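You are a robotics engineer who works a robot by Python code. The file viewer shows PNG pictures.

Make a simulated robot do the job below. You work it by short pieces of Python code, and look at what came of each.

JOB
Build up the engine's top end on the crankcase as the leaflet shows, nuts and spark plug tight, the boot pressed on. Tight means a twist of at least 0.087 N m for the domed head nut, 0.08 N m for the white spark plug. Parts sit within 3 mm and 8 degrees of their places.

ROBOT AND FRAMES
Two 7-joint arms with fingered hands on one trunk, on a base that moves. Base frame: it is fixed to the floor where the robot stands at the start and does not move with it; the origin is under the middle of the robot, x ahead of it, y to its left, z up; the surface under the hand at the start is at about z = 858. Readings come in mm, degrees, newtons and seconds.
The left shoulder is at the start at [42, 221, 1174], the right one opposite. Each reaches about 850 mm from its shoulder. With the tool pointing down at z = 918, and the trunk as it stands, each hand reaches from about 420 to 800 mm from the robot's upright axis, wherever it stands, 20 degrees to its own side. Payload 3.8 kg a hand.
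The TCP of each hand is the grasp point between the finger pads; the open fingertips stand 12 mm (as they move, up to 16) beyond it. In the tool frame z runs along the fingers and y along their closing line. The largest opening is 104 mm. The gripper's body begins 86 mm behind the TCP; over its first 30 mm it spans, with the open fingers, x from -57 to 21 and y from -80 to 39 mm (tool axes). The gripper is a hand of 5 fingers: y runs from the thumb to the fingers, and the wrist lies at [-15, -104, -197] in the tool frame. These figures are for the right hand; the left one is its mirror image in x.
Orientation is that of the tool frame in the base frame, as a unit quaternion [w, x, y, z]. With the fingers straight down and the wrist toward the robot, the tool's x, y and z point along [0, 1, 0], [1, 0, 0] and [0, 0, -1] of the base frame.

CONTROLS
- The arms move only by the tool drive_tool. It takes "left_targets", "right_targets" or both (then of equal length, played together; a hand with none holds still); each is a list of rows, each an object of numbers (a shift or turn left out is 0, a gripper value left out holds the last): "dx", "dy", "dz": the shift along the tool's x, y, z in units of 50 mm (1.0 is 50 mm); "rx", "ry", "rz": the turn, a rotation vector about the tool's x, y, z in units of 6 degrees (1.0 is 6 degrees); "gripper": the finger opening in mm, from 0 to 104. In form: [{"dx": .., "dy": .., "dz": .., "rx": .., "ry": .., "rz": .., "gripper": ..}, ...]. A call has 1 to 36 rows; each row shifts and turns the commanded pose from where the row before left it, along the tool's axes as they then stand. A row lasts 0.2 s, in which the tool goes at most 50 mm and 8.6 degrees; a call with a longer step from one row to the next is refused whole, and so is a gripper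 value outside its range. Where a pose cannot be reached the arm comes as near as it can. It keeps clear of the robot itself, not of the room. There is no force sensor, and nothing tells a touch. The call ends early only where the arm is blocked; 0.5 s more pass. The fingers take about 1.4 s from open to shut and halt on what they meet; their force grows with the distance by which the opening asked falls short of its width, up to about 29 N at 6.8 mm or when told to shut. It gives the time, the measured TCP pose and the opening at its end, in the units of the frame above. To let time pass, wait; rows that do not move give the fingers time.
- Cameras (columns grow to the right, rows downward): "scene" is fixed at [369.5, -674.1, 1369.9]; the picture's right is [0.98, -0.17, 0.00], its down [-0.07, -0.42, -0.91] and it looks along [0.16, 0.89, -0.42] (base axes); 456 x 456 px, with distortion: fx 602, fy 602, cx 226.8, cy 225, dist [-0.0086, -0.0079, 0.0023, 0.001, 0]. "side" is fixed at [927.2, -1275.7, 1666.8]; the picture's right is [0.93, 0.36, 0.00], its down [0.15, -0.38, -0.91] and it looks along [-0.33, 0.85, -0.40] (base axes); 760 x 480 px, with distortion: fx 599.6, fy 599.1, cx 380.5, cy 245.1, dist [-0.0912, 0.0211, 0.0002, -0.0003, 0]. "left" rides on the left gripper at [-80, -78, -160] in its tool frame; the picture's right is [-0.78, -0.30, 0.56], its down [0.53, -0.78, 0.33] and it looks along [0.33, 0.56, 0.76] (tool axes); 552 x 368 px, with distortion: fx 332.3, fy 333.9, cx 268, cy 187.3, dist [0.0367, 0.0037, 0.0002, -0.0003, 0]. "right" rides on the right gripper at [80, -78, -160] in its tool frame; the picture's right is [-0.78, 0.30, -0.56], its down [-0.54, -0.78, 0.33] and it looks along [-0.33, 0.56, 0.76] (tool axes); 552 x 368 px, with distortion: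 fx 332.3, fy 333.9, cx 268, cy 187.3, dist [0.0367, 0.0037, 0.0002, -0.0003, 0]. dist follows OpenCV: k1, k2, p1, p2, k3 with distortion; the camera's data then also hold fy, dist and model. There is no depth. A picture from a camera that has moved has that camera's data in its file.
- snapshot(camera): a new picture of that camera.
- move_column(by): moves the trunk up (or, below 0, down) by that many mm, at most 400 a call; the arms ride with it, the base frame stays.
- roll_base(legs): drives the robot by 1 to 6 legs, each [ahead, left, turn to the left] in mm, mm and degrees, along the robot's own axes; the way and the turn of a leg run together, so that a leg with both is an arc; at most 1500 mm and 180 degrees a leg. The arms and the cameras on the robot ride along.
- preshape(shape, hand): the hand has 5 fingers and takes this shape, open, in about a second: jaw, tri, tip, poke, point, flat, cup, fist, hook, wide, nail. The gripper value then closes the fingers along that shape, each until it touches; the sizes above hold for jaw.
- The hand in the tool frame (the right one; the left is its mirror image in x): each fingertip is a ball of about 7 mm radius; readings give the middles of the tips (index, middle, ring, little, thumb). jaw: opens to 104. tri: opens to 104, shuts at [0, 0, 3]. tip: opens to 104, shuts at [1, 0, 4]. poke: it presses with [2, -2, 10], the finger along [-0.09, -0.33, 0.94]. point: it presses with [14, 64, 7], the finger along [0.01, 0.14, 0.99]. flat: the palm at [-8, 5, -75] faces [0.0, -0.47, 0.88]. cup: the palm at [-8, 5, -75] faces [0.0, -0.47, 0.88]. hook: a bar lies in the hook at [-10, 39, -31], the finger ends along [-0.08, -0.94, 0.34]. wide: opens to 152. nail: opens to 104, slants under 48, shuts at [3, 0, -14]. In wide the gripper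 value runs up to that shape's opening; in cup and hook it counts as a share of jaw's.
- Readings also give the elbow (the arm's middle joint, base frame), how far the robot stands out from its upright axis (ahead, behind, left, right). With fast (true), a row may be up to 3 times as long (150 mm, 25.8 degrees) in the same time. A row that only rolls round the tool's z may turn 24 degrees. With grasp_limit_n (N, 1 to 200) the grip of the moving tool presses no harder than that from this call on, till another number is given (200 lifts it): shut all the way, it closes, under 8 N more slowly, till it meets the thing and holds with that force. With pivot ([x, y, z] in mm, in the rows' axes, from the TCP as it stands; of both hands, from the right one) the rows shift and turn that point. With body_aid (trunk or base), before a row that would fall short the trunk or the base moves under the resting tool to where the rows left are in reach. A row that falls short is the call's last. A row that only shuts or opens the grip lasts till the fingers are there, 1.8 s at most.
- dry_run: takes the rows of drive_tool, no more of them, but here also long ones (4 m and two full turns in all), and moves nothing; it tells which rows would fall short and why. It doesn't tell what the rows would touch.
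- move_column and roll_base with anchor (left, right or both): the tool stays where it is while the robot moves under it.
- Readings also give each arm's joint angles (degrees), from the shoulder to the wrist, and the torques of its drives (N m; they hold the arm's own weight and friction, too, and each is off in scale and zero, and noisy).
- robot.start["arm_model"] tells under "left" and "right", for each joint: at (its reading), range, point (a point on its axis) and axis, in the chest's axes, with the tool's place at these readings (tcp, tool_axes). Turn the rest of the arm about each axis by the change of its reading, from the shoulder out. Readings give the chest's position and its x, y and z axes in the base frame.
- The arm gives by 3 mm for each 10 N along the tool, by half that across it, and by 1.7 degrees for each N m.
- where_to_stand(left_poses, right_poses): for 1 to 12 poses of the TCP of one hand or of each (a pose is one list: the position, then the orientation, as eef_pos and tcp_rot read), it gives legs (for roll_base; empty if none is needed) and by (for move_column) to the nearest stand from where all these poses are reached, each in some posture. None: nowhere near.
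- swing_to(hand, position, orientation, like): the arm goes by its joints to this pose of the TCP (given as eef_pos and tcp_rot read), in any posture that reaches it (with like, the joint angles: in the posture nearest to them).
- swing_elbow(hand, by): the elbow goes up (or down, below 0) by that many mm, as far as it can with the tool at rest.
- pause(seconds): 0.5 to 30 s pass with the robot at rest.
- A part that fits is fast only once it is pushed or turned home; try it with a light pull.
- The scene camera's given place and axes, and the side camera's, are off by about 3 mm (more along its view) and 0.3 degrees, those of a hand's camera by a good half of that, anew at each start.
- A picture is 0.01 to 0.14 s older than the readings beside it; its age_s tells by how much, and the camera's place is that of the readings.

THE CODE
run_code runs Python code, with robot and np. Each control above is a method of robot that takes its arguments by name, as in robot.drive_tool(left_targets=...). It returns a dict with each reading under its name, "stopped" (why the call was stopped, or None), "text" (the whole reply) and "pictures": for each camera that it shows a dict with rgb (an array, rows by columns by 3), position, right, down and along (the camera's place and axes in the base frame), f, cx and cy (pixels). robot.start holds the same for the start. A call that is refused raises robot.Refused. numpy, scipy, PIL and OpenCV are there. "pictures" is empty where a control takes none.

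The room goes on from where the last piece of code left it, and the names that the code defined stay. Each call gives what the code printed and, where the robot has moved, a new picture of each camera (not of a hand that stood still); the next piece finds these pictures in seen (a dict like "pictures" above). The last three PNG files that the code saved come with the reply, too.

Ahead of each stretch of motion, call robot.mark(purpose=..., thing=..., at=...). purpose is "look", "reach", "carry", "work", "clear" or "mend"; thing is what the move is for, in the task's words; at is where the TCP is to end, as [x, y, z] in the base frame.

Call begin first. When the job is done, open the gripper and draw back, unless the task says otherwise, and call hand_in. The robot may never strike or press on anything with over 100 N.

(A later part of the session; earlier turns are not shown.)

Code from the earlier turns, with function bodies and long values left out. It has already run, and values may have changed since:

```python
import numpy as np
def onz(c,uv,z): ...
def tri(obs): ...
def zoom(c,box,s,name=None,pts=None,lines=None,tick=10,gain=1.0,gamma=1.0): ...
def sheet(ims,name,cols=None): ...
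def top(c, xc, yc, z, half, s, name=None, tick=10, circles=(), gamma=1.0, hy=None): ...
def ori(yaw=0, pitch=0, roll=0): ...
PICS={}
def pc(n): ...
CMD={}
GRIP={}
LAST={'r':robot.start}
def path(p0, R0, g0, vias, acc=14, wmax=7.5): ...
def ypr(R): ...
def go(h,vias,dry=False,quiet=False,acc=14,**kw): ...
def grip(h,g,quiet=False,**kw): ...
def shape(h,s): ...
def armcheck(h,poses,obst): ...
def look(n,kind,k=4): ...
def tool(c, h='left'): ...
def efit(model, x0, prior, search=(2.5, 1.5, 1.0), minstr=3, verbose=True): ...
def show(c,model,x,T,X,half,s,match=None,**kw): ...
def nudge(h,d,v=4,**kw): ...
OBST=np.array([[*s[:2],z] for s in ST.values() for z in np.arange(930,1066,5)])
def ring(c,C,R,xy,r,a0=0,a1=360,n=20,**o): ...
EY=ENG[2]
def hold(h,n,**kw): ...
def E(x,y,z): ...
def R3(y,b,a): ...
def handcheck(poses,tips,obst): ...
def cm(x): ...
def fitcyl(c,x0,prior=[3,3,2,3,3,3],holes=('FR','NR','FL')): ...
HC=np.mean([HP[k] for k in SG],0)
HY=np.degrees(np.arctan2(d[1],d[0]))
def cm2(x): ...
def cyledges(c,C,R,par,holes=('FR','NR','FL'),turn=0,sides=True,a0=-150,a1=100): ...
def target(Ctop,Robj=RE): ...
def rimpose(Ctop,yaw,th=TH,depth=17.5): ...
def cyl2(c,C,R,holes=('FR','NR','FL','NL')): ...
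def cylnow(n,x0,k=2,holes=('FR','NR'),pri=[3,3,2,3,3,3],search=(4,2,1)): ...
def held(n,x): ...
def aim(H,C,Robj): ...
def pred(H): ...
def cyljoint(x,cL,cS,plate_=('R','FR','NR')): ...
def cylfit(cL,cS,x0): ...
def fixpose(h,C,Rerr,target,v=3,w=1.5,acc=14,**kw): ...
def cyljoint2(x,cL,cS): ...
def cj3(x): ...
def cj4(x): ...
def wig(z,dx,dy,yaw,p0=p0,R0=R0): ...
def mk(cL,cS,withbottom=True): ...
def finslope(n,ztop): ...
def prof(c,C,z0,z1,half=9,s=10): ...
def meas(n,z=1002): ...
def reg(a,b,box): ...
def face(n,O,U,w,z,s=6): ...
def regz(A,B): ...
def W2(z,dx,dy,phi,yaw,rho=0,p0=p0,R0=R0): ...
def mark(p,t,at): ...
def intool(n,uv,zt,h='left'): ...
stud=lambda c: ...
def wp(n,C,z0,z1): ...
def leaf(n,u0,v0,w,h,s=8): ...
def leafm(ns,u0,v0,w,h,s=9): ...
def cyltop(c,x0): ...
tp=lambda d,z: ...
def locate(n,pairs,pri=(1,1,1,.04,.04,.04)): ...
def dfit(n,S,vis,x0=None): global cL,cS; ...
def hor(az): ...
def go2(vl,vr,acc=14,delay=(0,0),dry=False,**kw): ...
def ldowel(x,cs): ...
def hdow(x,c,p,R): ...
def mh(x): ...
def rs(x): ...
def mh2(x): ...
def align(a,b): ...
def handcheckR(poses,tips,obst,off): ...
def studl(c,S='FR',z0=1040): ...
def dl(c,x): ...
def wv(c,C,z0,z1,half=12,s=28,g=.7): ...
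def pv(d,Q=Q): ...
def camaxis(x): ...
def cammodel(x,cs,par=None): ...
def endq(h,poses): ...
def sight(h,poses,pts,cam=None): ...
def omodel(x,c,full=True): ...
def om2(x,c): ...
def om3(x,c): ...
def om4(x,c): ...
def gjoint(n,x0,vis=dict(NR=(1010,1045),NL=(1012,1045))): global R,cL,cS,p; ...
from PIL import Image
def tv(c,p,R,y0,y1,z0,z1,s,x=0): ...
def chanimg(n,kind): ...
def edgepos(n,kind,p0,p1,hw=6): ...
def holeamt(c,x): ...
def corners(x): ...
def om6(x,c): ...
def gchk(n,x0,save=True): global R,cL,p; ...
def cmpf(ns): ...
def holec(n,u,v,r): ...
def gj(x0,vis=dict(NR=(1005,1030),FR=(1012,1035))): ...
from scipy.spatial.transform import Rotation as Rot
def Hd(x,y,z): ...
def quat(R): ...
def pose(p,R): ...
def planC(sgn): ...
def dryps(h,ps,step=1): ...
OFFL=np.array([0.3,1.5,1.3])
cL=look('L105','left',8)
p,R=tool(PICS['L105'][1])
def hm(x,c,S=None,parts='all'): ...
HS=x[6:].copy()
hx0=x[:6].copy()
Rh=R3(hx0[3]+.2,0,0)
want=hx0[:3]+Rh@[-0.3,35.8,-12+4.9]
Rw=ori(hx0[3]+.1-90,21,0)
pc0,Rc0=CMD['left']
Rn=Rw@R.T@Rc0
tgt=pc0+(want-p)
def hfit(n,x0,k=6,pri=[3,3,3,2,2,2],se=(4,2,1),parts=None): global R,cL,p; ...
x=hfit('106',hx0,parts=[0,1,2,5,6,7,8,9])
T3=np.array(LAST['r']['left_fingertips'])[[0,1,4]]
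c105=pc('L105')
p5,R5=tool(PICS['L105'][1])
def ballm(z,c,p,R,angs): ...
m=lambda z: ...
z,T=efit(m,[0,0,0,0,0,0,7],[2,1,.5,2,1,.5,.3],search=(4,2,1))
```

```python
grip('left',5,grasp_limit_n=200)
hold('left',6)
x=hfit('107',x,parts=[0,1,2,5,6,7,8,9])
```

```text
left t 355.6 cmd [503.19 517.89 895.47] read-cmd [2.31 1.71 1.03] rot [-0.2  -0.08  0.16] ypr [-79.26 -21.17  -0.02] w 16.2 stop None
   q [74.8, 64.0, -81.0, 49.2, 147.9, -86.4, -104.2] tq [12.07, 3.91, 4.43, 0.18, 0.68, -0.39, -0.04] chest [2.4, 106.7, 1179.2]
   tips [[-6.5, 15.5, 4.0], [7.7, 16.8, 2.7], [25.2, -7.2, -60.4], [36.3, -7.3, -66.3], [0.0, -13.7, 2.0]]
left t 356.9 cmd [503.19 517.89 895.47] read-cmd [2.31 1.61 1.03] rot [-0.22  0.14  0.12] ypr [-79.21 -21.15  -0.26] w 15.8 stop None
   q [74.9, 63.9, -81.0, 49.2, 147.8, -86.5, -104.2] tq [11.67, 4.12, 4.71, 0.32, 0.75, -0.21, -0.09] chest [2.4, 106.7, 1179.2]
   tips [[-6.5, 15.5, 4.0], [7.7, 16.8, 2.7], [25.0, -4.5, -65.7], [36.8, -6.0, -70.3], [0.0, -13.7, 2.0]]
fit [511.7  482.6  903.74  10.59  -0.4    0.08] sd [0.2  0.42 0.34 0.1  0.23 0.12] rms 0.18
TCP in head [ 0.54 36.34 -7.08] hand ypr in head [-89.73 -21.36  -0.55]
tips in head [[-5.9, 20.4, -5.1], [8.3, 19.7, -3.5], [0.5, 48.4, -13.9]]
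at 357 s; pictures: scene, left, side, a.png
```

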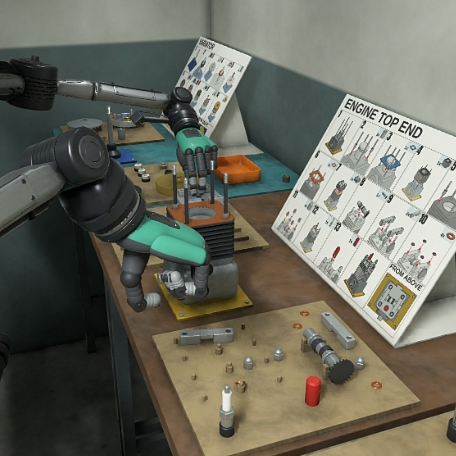

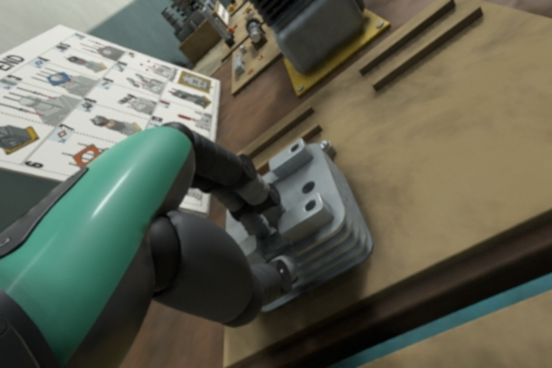

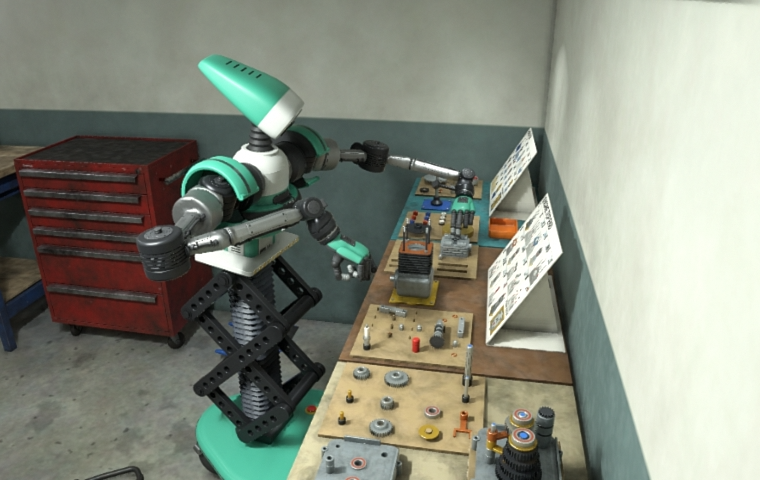

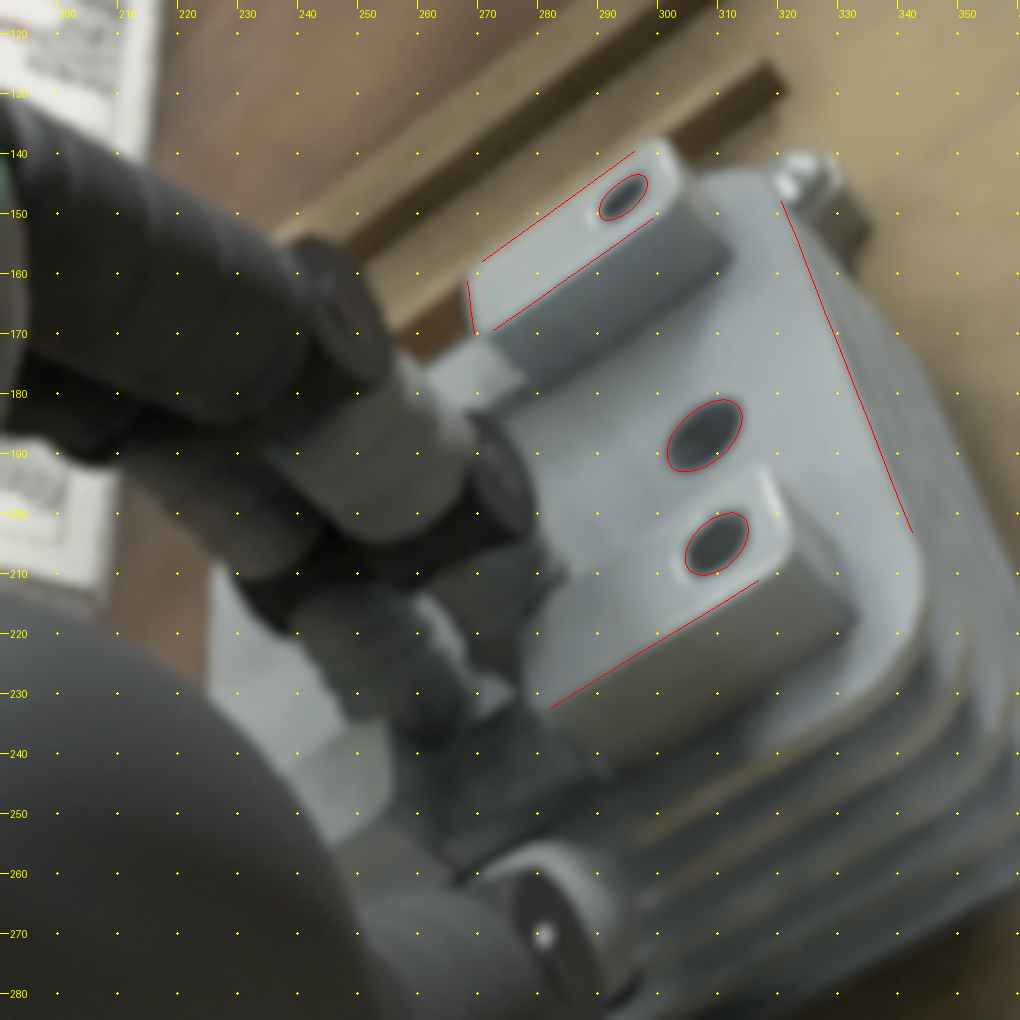

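```python
mark('carry','head',E(0,36,1031))
nudge('left',[0,0,14],v=3.5,acc=2)
x=hfit('108',x+[0,0,10,0,0,0],parts=[0,1,2,5,6,7,8,9],pri=[4,4,4,3,5,5],se=(8,5,3,2,1))
```

```text
left t 359.3 cmd [503.19 517.89 909.47] read-cmd [2.81 2.01 1.63] rot [0.12 0.06 0.14] ypr [-79.24 -20.83  -0.11] w 15.0 stop None
   q [76.0, 65.1, -80.3, 51.4, 146.7, -86.3, -102.2] tq [14.56, 4.03, 6.91, 0.28, 2.28, -0.62, 0.04] chest [3.1, 107.3, 1179.2]
   tips [[-7.0, 15.3, 4.3], [7.8, 17.4, 4.4], [25.0, -4.5, -65.7], [36.8, -6.0, -70.3], [0.0, -13.7, 2.0]]
fit [509.51 481.74 913.37   8.85  -2.62   3.09] sd [0.19 0.39 0.33 0.09 0.23 0.11] rms 0.19
TCP in head [ 1.03 37.3  -6.07] hand ypr in head [-87.06 -23.83  -3.01]
tips in head [[-5.4, 21.4, -3.5], [9.5, 19.9, -3.4], [0.3, 49.0, -13.4]]
at 359 s; pictures: scene, left, side, a.png
```

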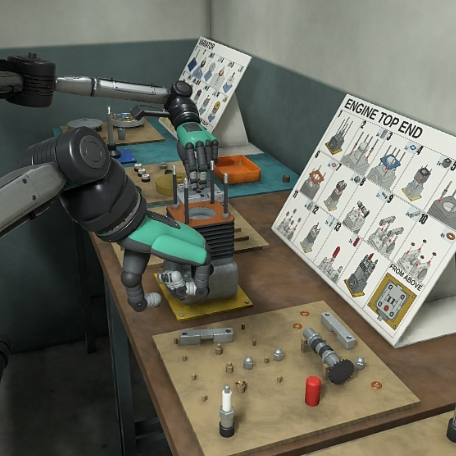

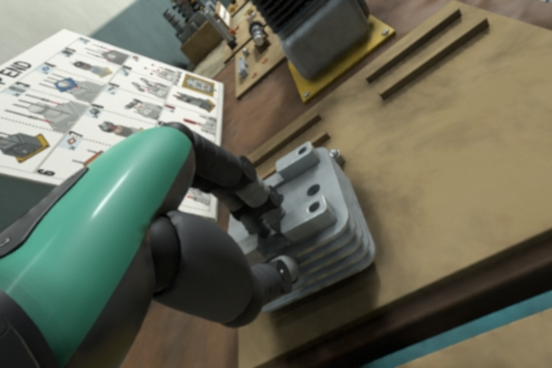

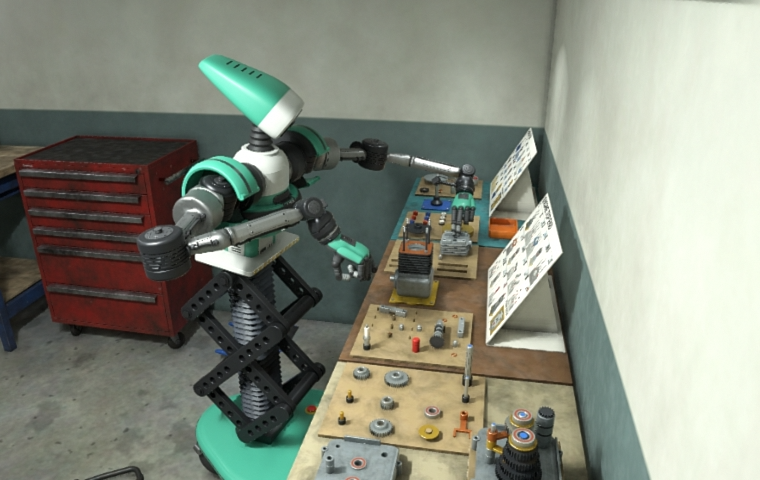

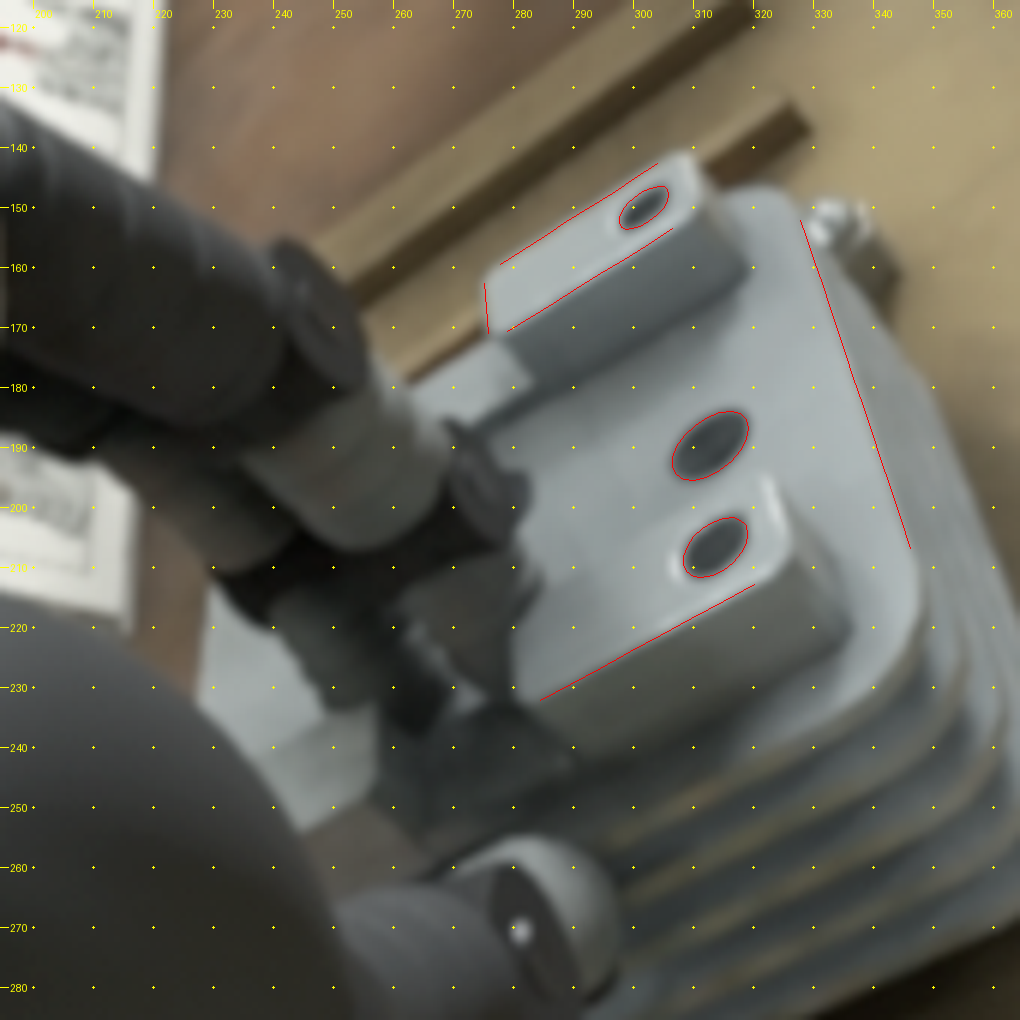

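```python
def inhand(x,p,R): return R.T@(x[:3]-p), R.T@R3(*x[3:6])
def handfor(IH,C,Rh):
    Rt=Rh@IH[1].T; return C-Rt@IH[0],Rt
IH=inhand(x,p,R)
pt_,Rt_=handfor(IH,x[:3]+[0,-12,26],R3(EY,0,0))
pc0,Rc0=CMD['left']
go('left',[dict(p=pc0+(pt_-p),R=Rt_@R.T@Rc0,v=7,w=1.2)],acc=2)
x=hfit('109',np.array([*(x[:3]+[0,-12,26]),EY,0,0]),parts=[0,1,2,5,6,7,8,9],pri=[4,4,4,3,5,5],se=(6,3,2,1))
```

```text
left t 361.0 cmd [501.81 505.41 933.4 ] read-cmd [2.09 1.39 0.3 ] rot [ 0.   -0.    0.09] ypr [-76.33 -23.94  -3.03] w 14.9 stop None
   q [76.2, 67.0, -78.7, 55.0, 149.0, -86.2, -96.8] tq [15.06, 4.4, 7.1, 0.77, 2.28, -0.46, 0.09] chest [3.2, 107.3, 1179.2]
   tips [[-8.0, 14.4, 3.8], [8.8, 17.2, 3.5], [25.0, -4.5, -65.7], [36.8, -6.0, -70.3], [0.0, -13.7, 2.0]]
fit [507.86 470.33 940.48  10.09  -0.15  -0.55] sd [0.19 0.42 0.32 0.09 0.22 0.12] rms 0.17
TCP in head [ 1.66 36.43 -6.27] hand ypr in head [-86.32 -23.43  -3.23]
tips in head [[-5.6, 21.4, -3.6], [11.3, 19.6, -3.1], [0.8, 48.2, -13.5]]
at 361 s; pictures: scene, left, side, a.png
```

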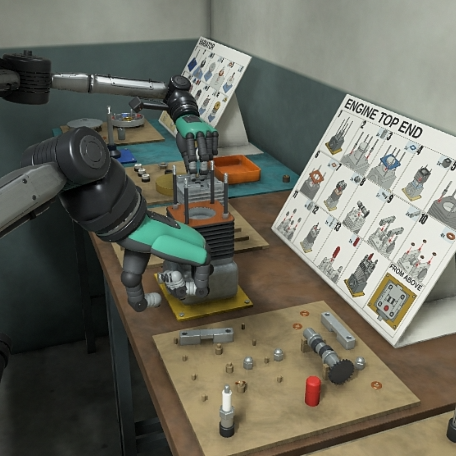

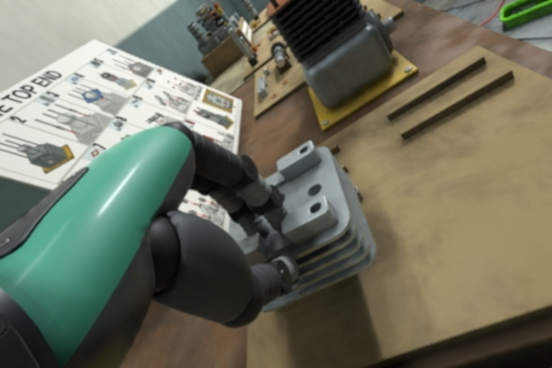

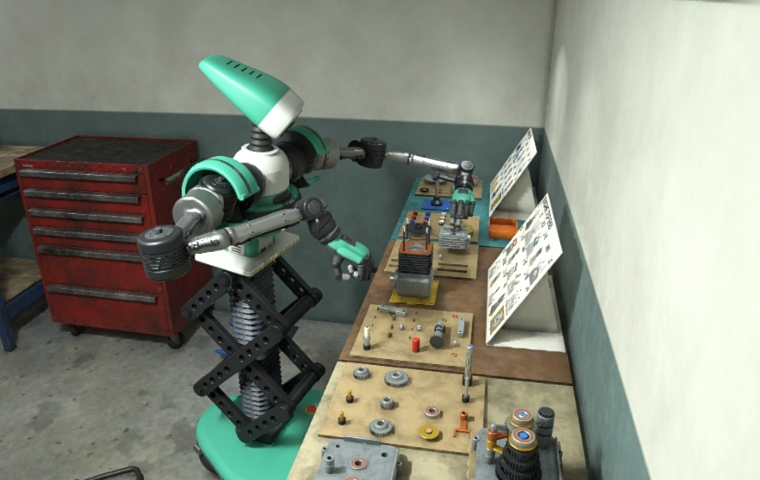

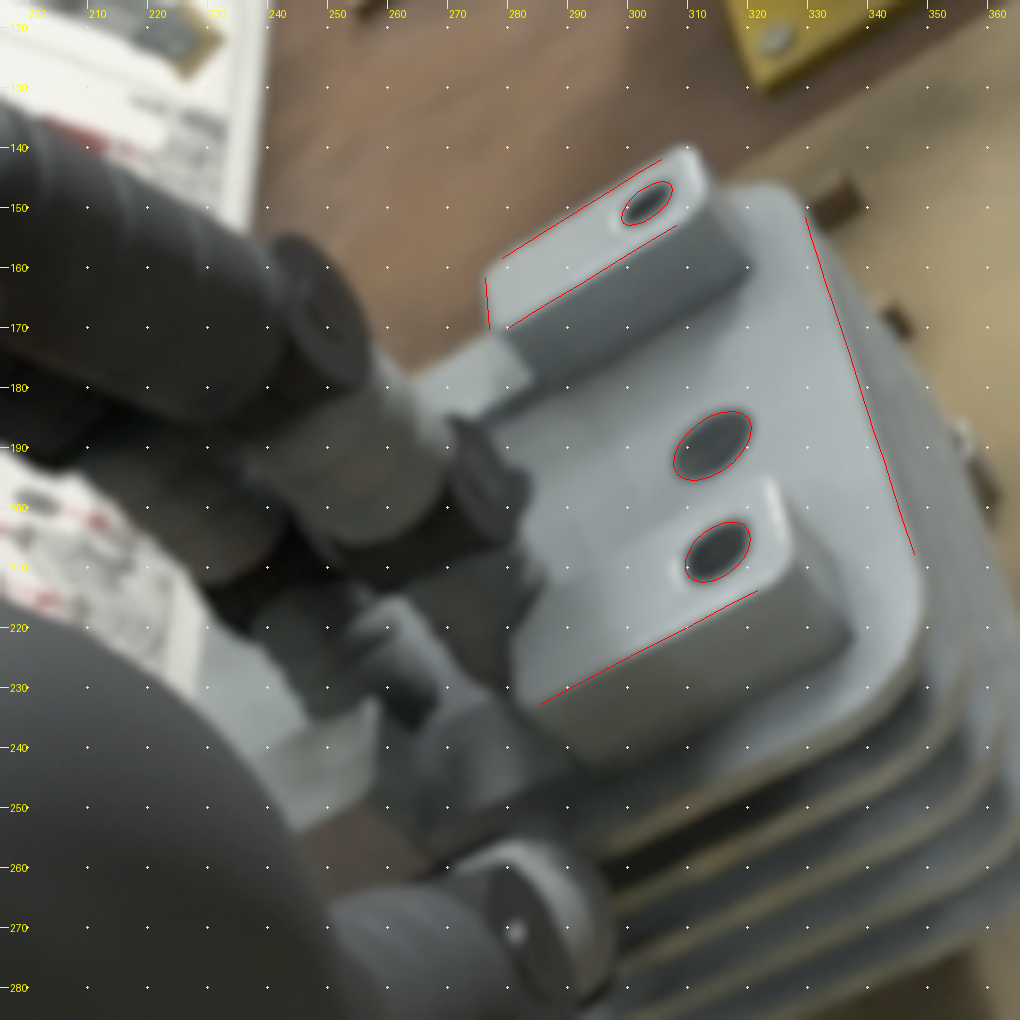

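```python
IH=inhand(x,p,R)
Cn=np.array([492,345,1030.])
pt_,Rt_=handfor(IH,Cn,R3(EY,0,0))
pc0,Rc0=CMD['left']
go('left',[dict(p=pc0+(pt_-p)*[.6,.6,.3],v=16),dict(p=pc0+(pt_-p),R=Rt_@R.T@Rc0,v=16)],acc=2.5)
x=hfit('110',np.array([*Cn,EY,0,0]),parts=[0,1,2,5,6,7,8,9],pri=[4,4,4,3,5,5],se=(6,3,2,1))
```

```text
left t 364.7 cmd [ 485.49  380.08 1023.27] read-cmd [2.11 1.02 2.63] rot [-0.11  0.25 -0.11] ypr [-75.67 -23.42  -3.46] w 6.6 stop None
   q [86.6, 75.9, -79.2, 89.5, 145.3, -69.1, -72.8] tq [10.45, 1.87, 6.36, 0.35, 0.96, 0.14, -0.03] chest [4.2, 106.5, 1175.6]
   tips [[-9.1, 8.7, 4.1], [9.0, 11.0, 2.9], [25.3, -6.9, -58.0], [36.2, -8.0, -64.5], [-0.1, -4.7, 0.9]]
fit [ 488.9   347.31 1025.95   12.86    9.22    0.41] sd [1.35 2.98 2.09 0.65 1.23 1.22] rms 0.15
TCP in head [ 4.8  32.    0.35] hand ypr in head [-92.5  -23.8    6.66]
tips in head [[-4.2, 22.4, -0.8], [13.6, 20.8, 3.1], [5.0, 35.9, -2.4]]
at 365 s; pictures: scene, left, side, a.png
```

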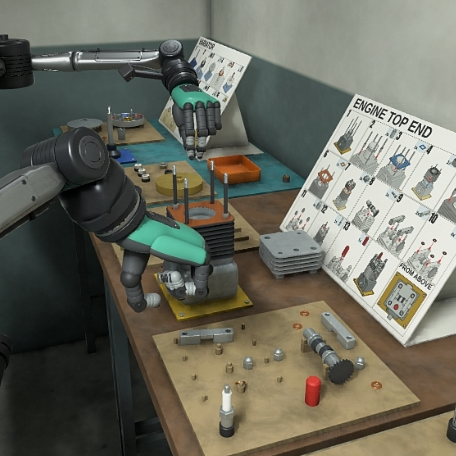

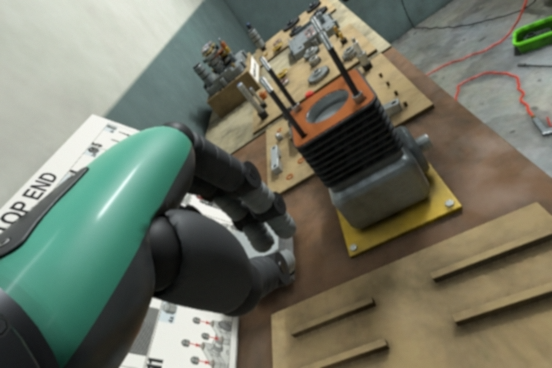

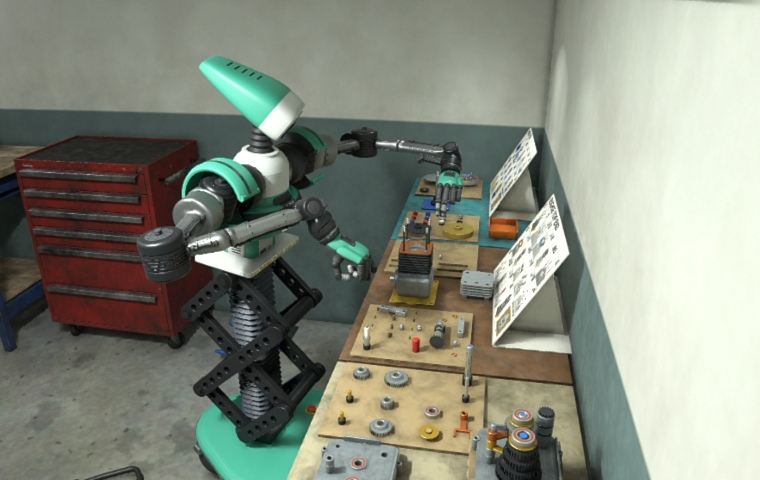

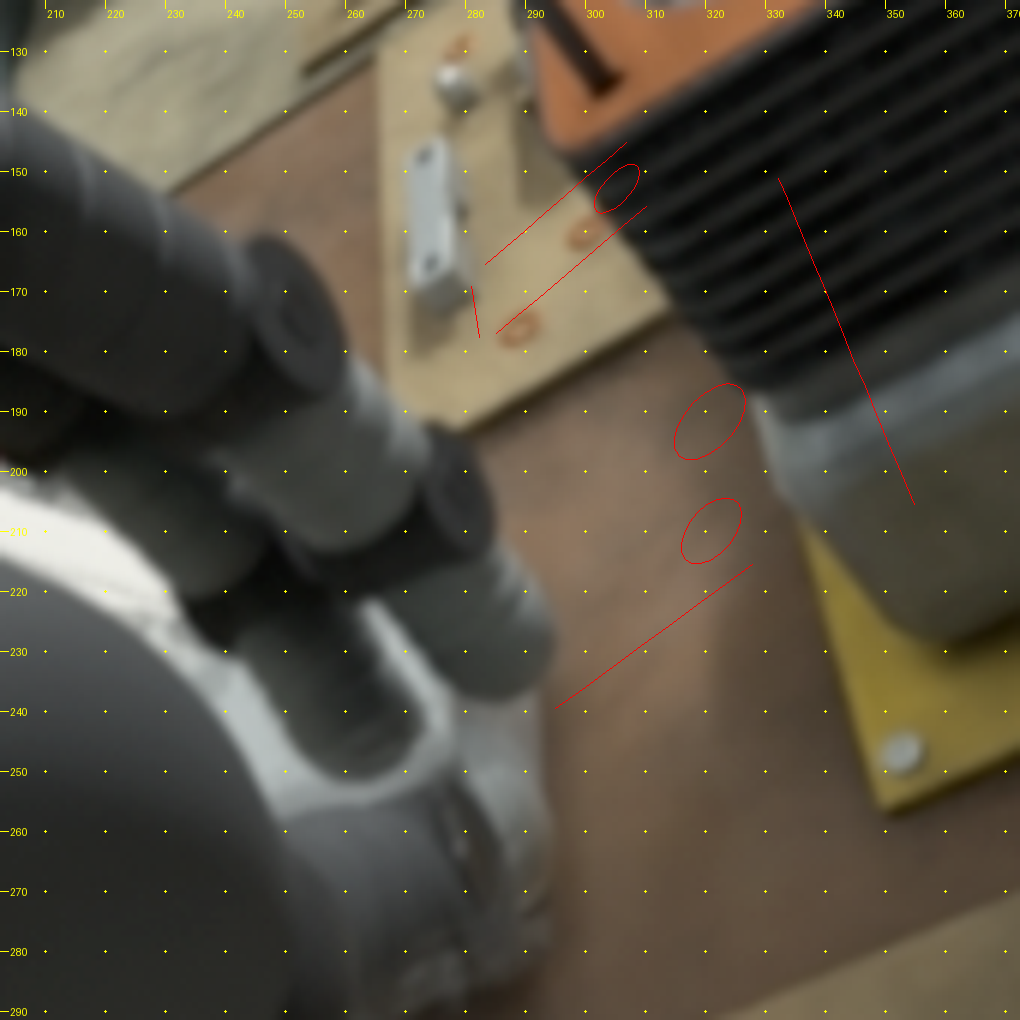

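```python
cS=look('S110','scene',24); cD=look('D110','side',24); cR=look('R110','right',8)
sheet([zoom(cS,(245,210,340,295),10,gamma=.9,tick=10),zoom(cD,(450,255,510,310),15,gamma=.9,tick=10)],'a.png')
def im8(c,s=2): return Image.fromarray(np.clip(c['rgb'],0,255).astype('uint8')).resize((c['rgb'].shape[1]*s,c['rgb'].shape[0]*s),Image.LANCZOS)
sheet([im8(pc('S104')),im8(cS)],'b.png')
sheet([im8(pc('R104')),im8(cR)],'c.png')
```

```text
at 365 s; pictures: a.png, b.png
```

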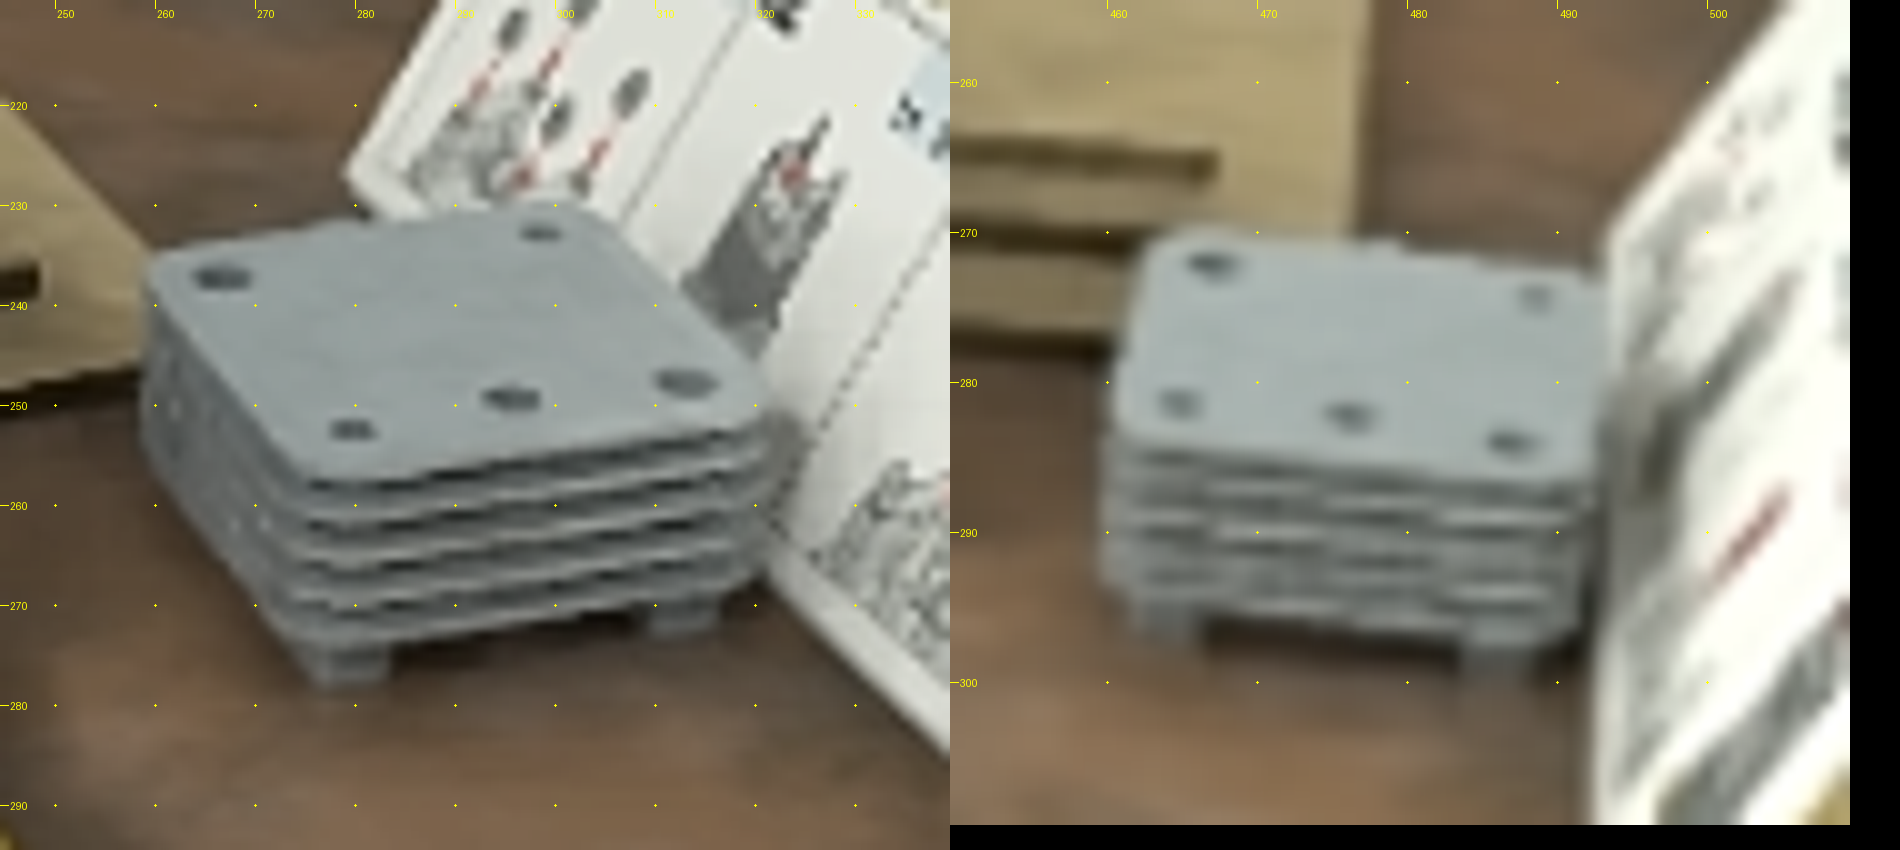

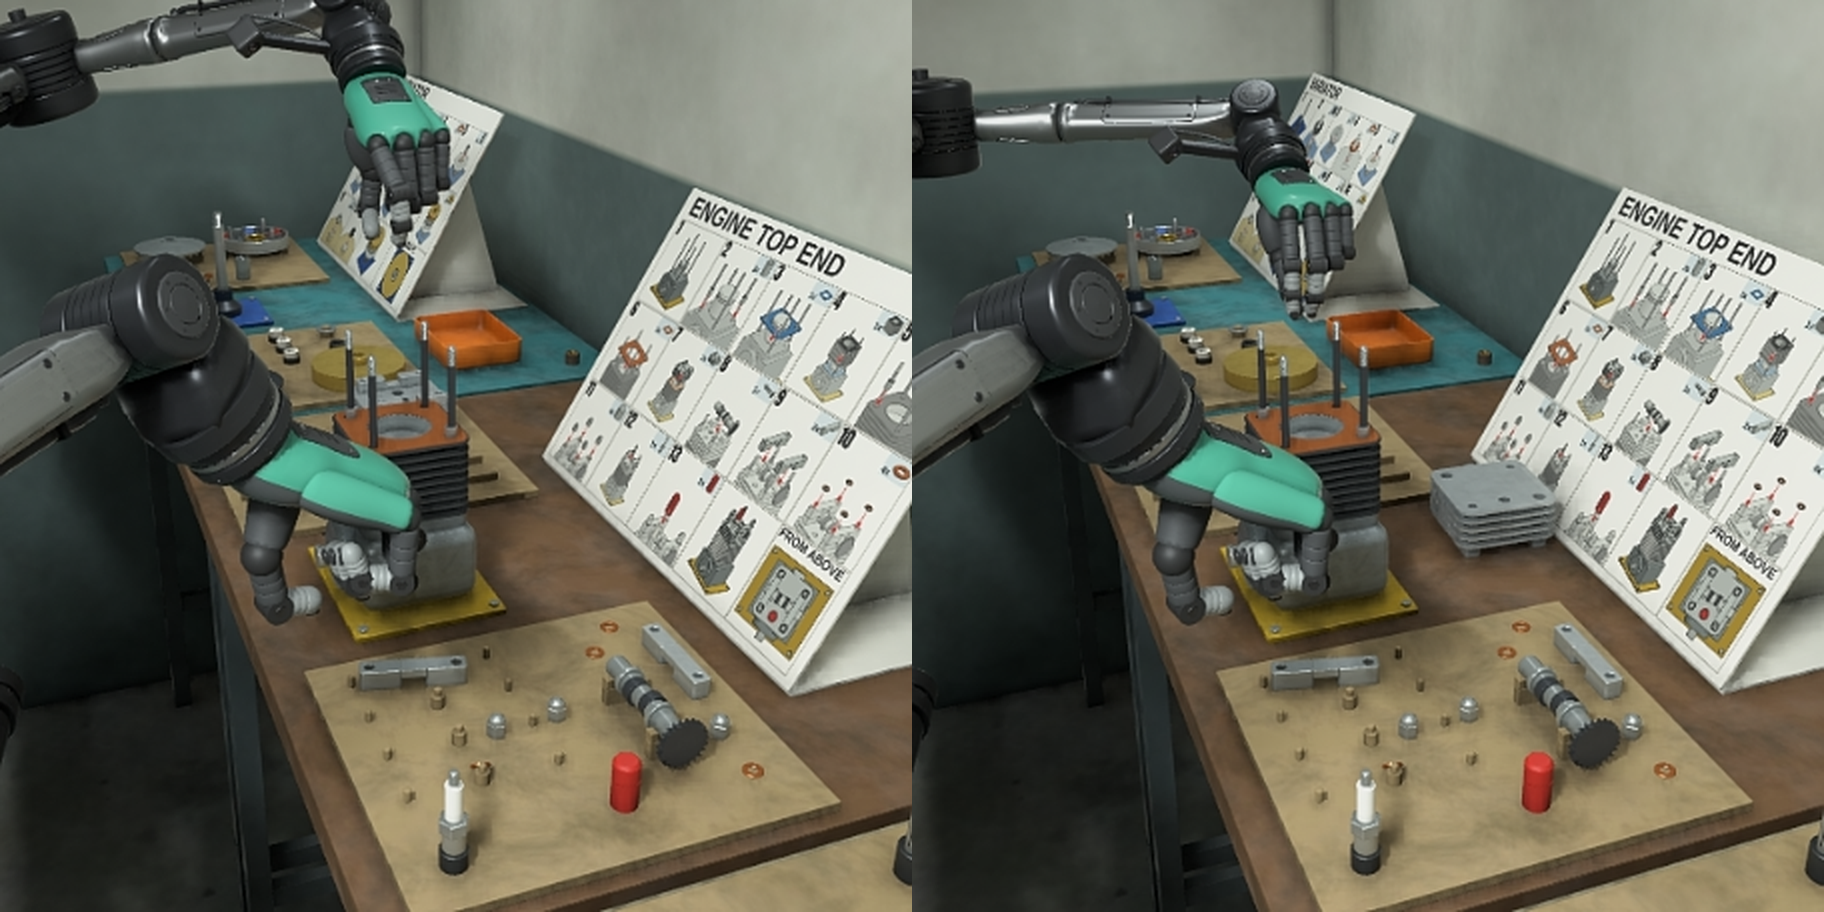

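```python
pts={'a':((266.7,237.2),(467.0,272.2)),'b':((298.5,232.8),(488.5,274.4)),'c':((313.1,247.8),(486.9,284.1)),'d':((279.7,252.5),(464.8,281.5)),'plug':((295.6,249.4),(476.2,282.3))}
for k,(u,v) in pts.items():
    try: X=tri([cS,cD],[u,v])
    except Exception as e: X=tri(cS,u,cD,v)
    print(k,X, onz(cS,u,896.3))
for nm,c,uvs in [('old',pc('S104'),[(271.3,228.7),(395.5,347.5)]),('new',cS,[(279,227.3),(405.5,346.8)])]:
    print(nm,[onz(c,u,851).round(1) for u in uvs])
print(tri([cS,cD],[(355.5,93.7),(555.5,194)]) if True else '')
sheet([top(cS,590,220,850,130,3.6,tick=20),top(cD,590,220,850,130,3.6,tick=20)],'a.png')
im8(cR).save('b.png')
sheet([zoom(pc('D104'),(410,220,500,290),10,tick=10),zoom(cD,(410,220,500,290),10,tick=10)],'c.png')
```

```text
Traceback (most recent call last):
  File "code218", line 4, in <module>
    except Exception as e: X=tri(cS,u,cD,v)
                             ~~~^^^^^^^^^^^
TypeError: tri() takes 1 positional argument but 4 were given
at 365 s; pictures: none, as the robot has not moved
```

```python
for k,(u,v) in pts.items():
    print(k,tri([(cS,u),(cD,v)]), onz(cS,u,896.3))
for nm,c,uvs in [('old',pc('S104'),[(271.3,228.7),(395.5,347.5)]),('new',cS,[(279,227.3),(405.5,346.8)])]:
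    print(nm,[onz(c,u,851).round(1) for u in uvs])
print(tri([(cS,(355.5,93.7)),(cD,(555.5,194))]))
sheet([top(cS,590,220,850,130,3.6,tick=20),top(cD,590,220,850,130,3.6,tick=20)],'a.png')
im8(cR).save('b.png')
sheet([zoom(pc('D104'),(410,220,500,290),10,tick=10),zoom(cD,(410,220,500,290),10,tick=10)],'c.png')
```

```text
a (array([604.61, 266.3 , 897.15]), array([ 0.01,  0.12,  0.03, -0.19])) [605.13 268.45 896.3 ]
b (array([665.91, 274.96, 896.96]), array([ 0.01,  0.12,  0.03, -0.19])) [666.45 276.76 896.3 ]
c (array([674.26, 212.9 , 897.06]), array([ 0.  ,  0.09,  0.03, -0.14])) [674.84 214.65 896.3 ]
d (array([612.95, 205.28, 897.21]), array([ 0.  ,  0.01,  0.  , -0.02])) [613.42 207.01 896.3 ]
plug (array([643.53, 214.48, 895.88]), array([ 0.  ,  0.01,  0.  , -0.02])) [643.3  213.74 896.3 ]
old [array([645.8, 395.1, 851. ]), array([727.2, -20.4, 851. ])]
new [array([662.8, 399.1, 851. ]), array([742. , -21.2, 851. ])]
(array([ 814.26,  433.19, 1110.22]), array([ 0.06,  0.27, -0.02, -0.41]))
at 365 s; pictures: a.png, b.png, c.png
```

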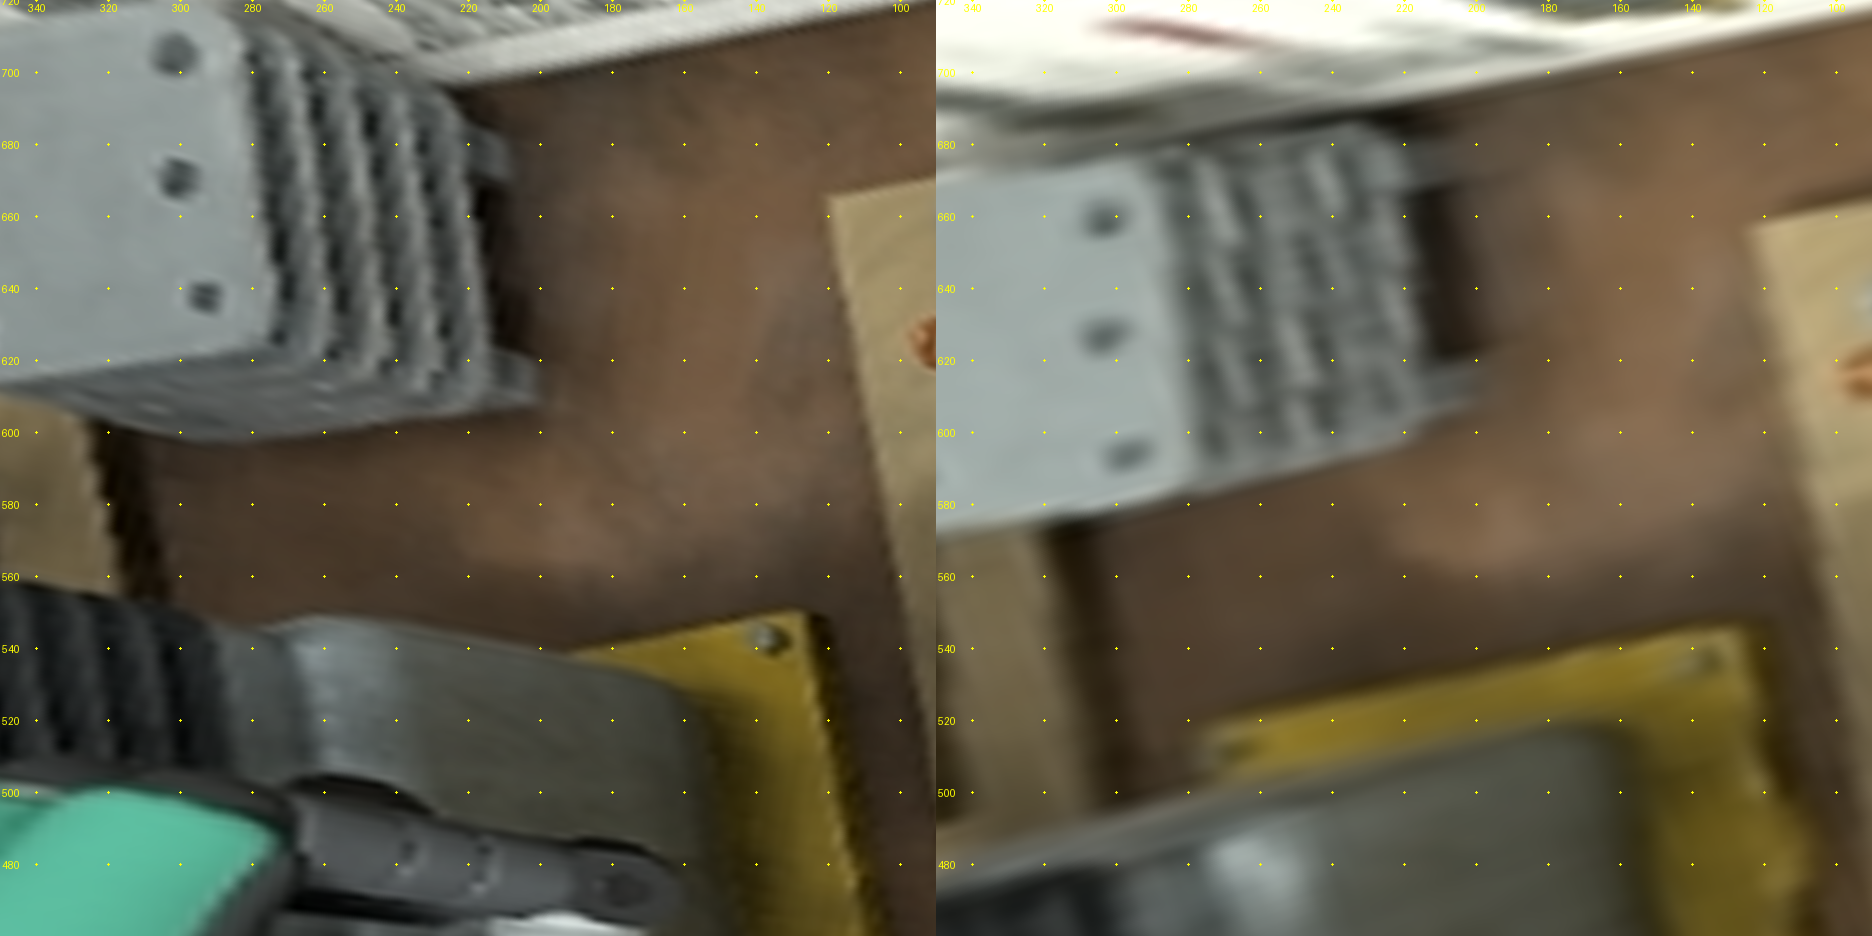

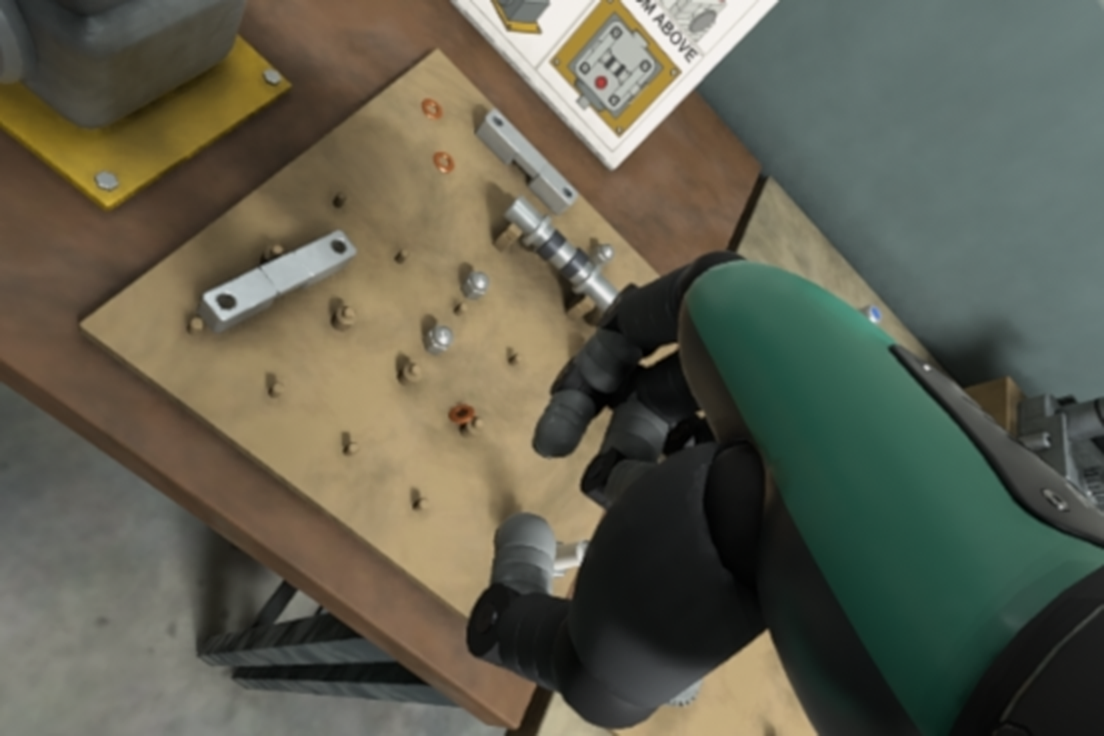

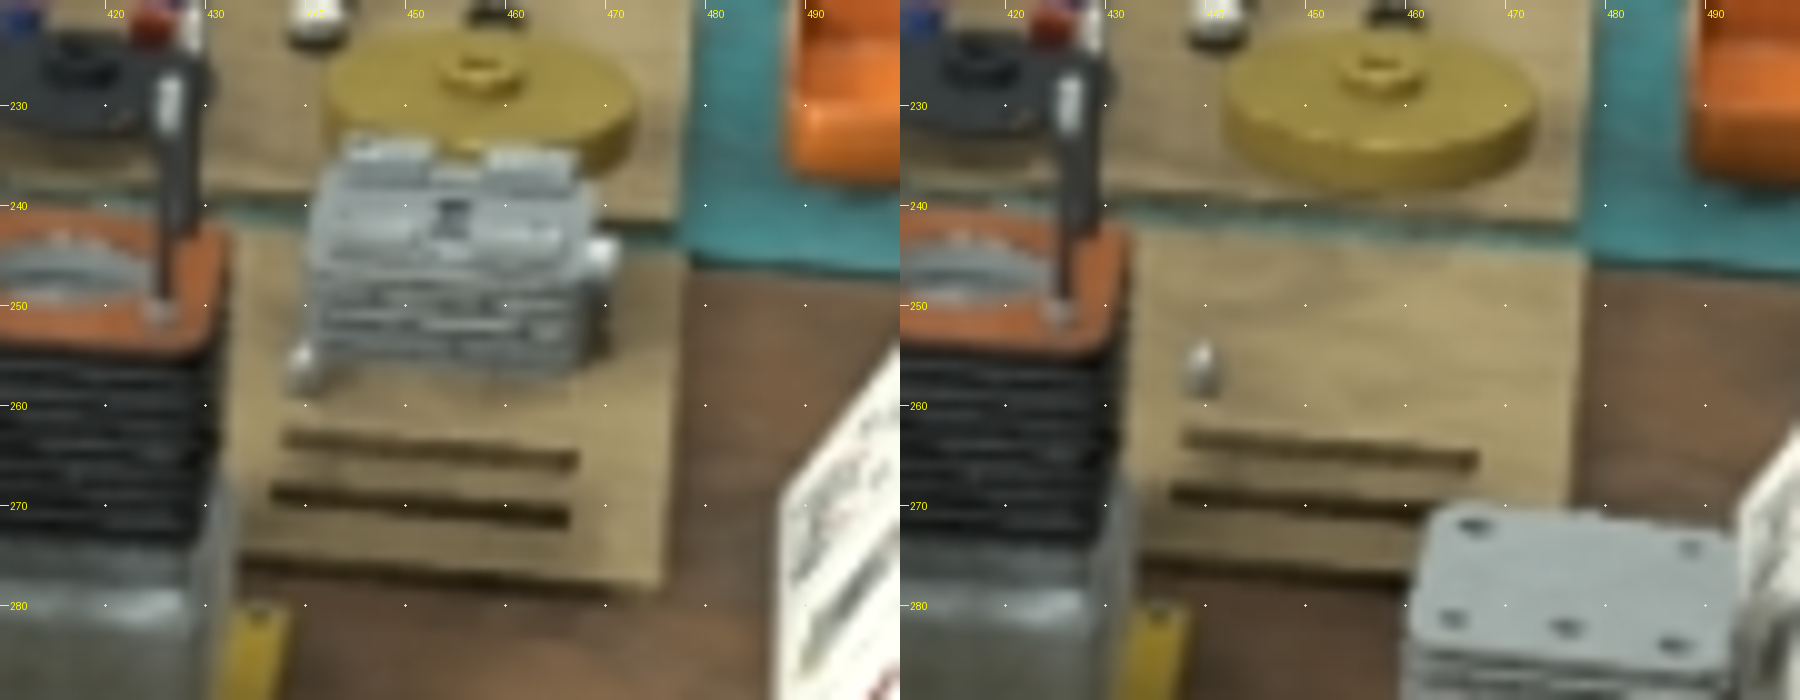

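```python
UC=np.array([639.4,239.9,897.0]); UY=7.7; RU=R3(UY,0,0)
def rolled(R,axis,deg): return Rot.from_rotvec(np.radians(deg)*np.array(axis)).as_matrix()@R
RP=rolled(ori(UY-90,3,0),RU[:,1],-12); print(RP, RP@[15,-104,-197])
P0=UC+RU@[-26.5,0,-17.5]; T0=P0-RP@[0,0,3]; print(T0)
mark('mend','head',T0)
shape('left','nail')
vias=[dict(p=np.array([575,340,1010.]),R=rolled(ori(UY-90,10,0),RU[:,1],-8),v=35),dict(p=T0-OFFL-RP[:,2]*75,R=RP,v=30),dict(p=T0-OFFL-RP[:,2]*34,v=14)]
ps=path(*CMD['left'],GRIP['left'],vias)
tipsw=np.array([[0,58,3],[9,-3,-47],[25,-7,-55],[36,-9,-62],[0,-58,2.]])
print(OBST.shape, handcheck(ps,tipsw,OBST))
try: print(armcheck('left',ps,OBST))
except Exception as e: print(e)
go('left',vias,dry=True)
```

```text
[[ 0.97  0.12  0.21]
 [ 0.13 -0.99 -0.02]
 [ 0.21  0.05 -0.98]] [-40.17 109.78 190.23]
[612.5  236.42 882.43]
left t 366.1 cmd [ 485.49  380.08 1023.27] read-cmd [2.31 1.12 2.23] rot [-0.11  0.25 -0.11] ypr [-75.67 -23.42  -3.46] w 91.8 stop None
   q [86.5, 75.8, -79.2, 89.3, 145.2, -69.2, -72.8] tq [11.0, 2.3, 6.47, 0.47, 0.94, 0.21, -0.01] chest [3.9, 106.6, 1175.5]
   tips [[-1.6, 57.3, 2.0], [10.5, -4.8, -43.7], [24.8, -6.5, -56.1], [35.8, -8.0, -61.3], [-0.3, -58.1, 1.5]]
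(112, 3) (np.float64(56.2), 7, 15, array([ 499.,  217., 1035.]))
{'fore': 105, 'wrist': 74, 'cam': 61, 'upper': 284} q [ 89.  43. -89.  76. 114. -52. -64.] e 0.1
None
12 rows: every row is in reach
left fingertips at the last pose, as now bent (base frame): [[615.0, 180.0, 917.0], [605.0, 245.0, 962.0], [618.0, 250.0, 975.0], [628.0, 252.0, 983.0], [600.0, 296.0, 911.0]]
at 366 s; pictures: scene, left, side
```

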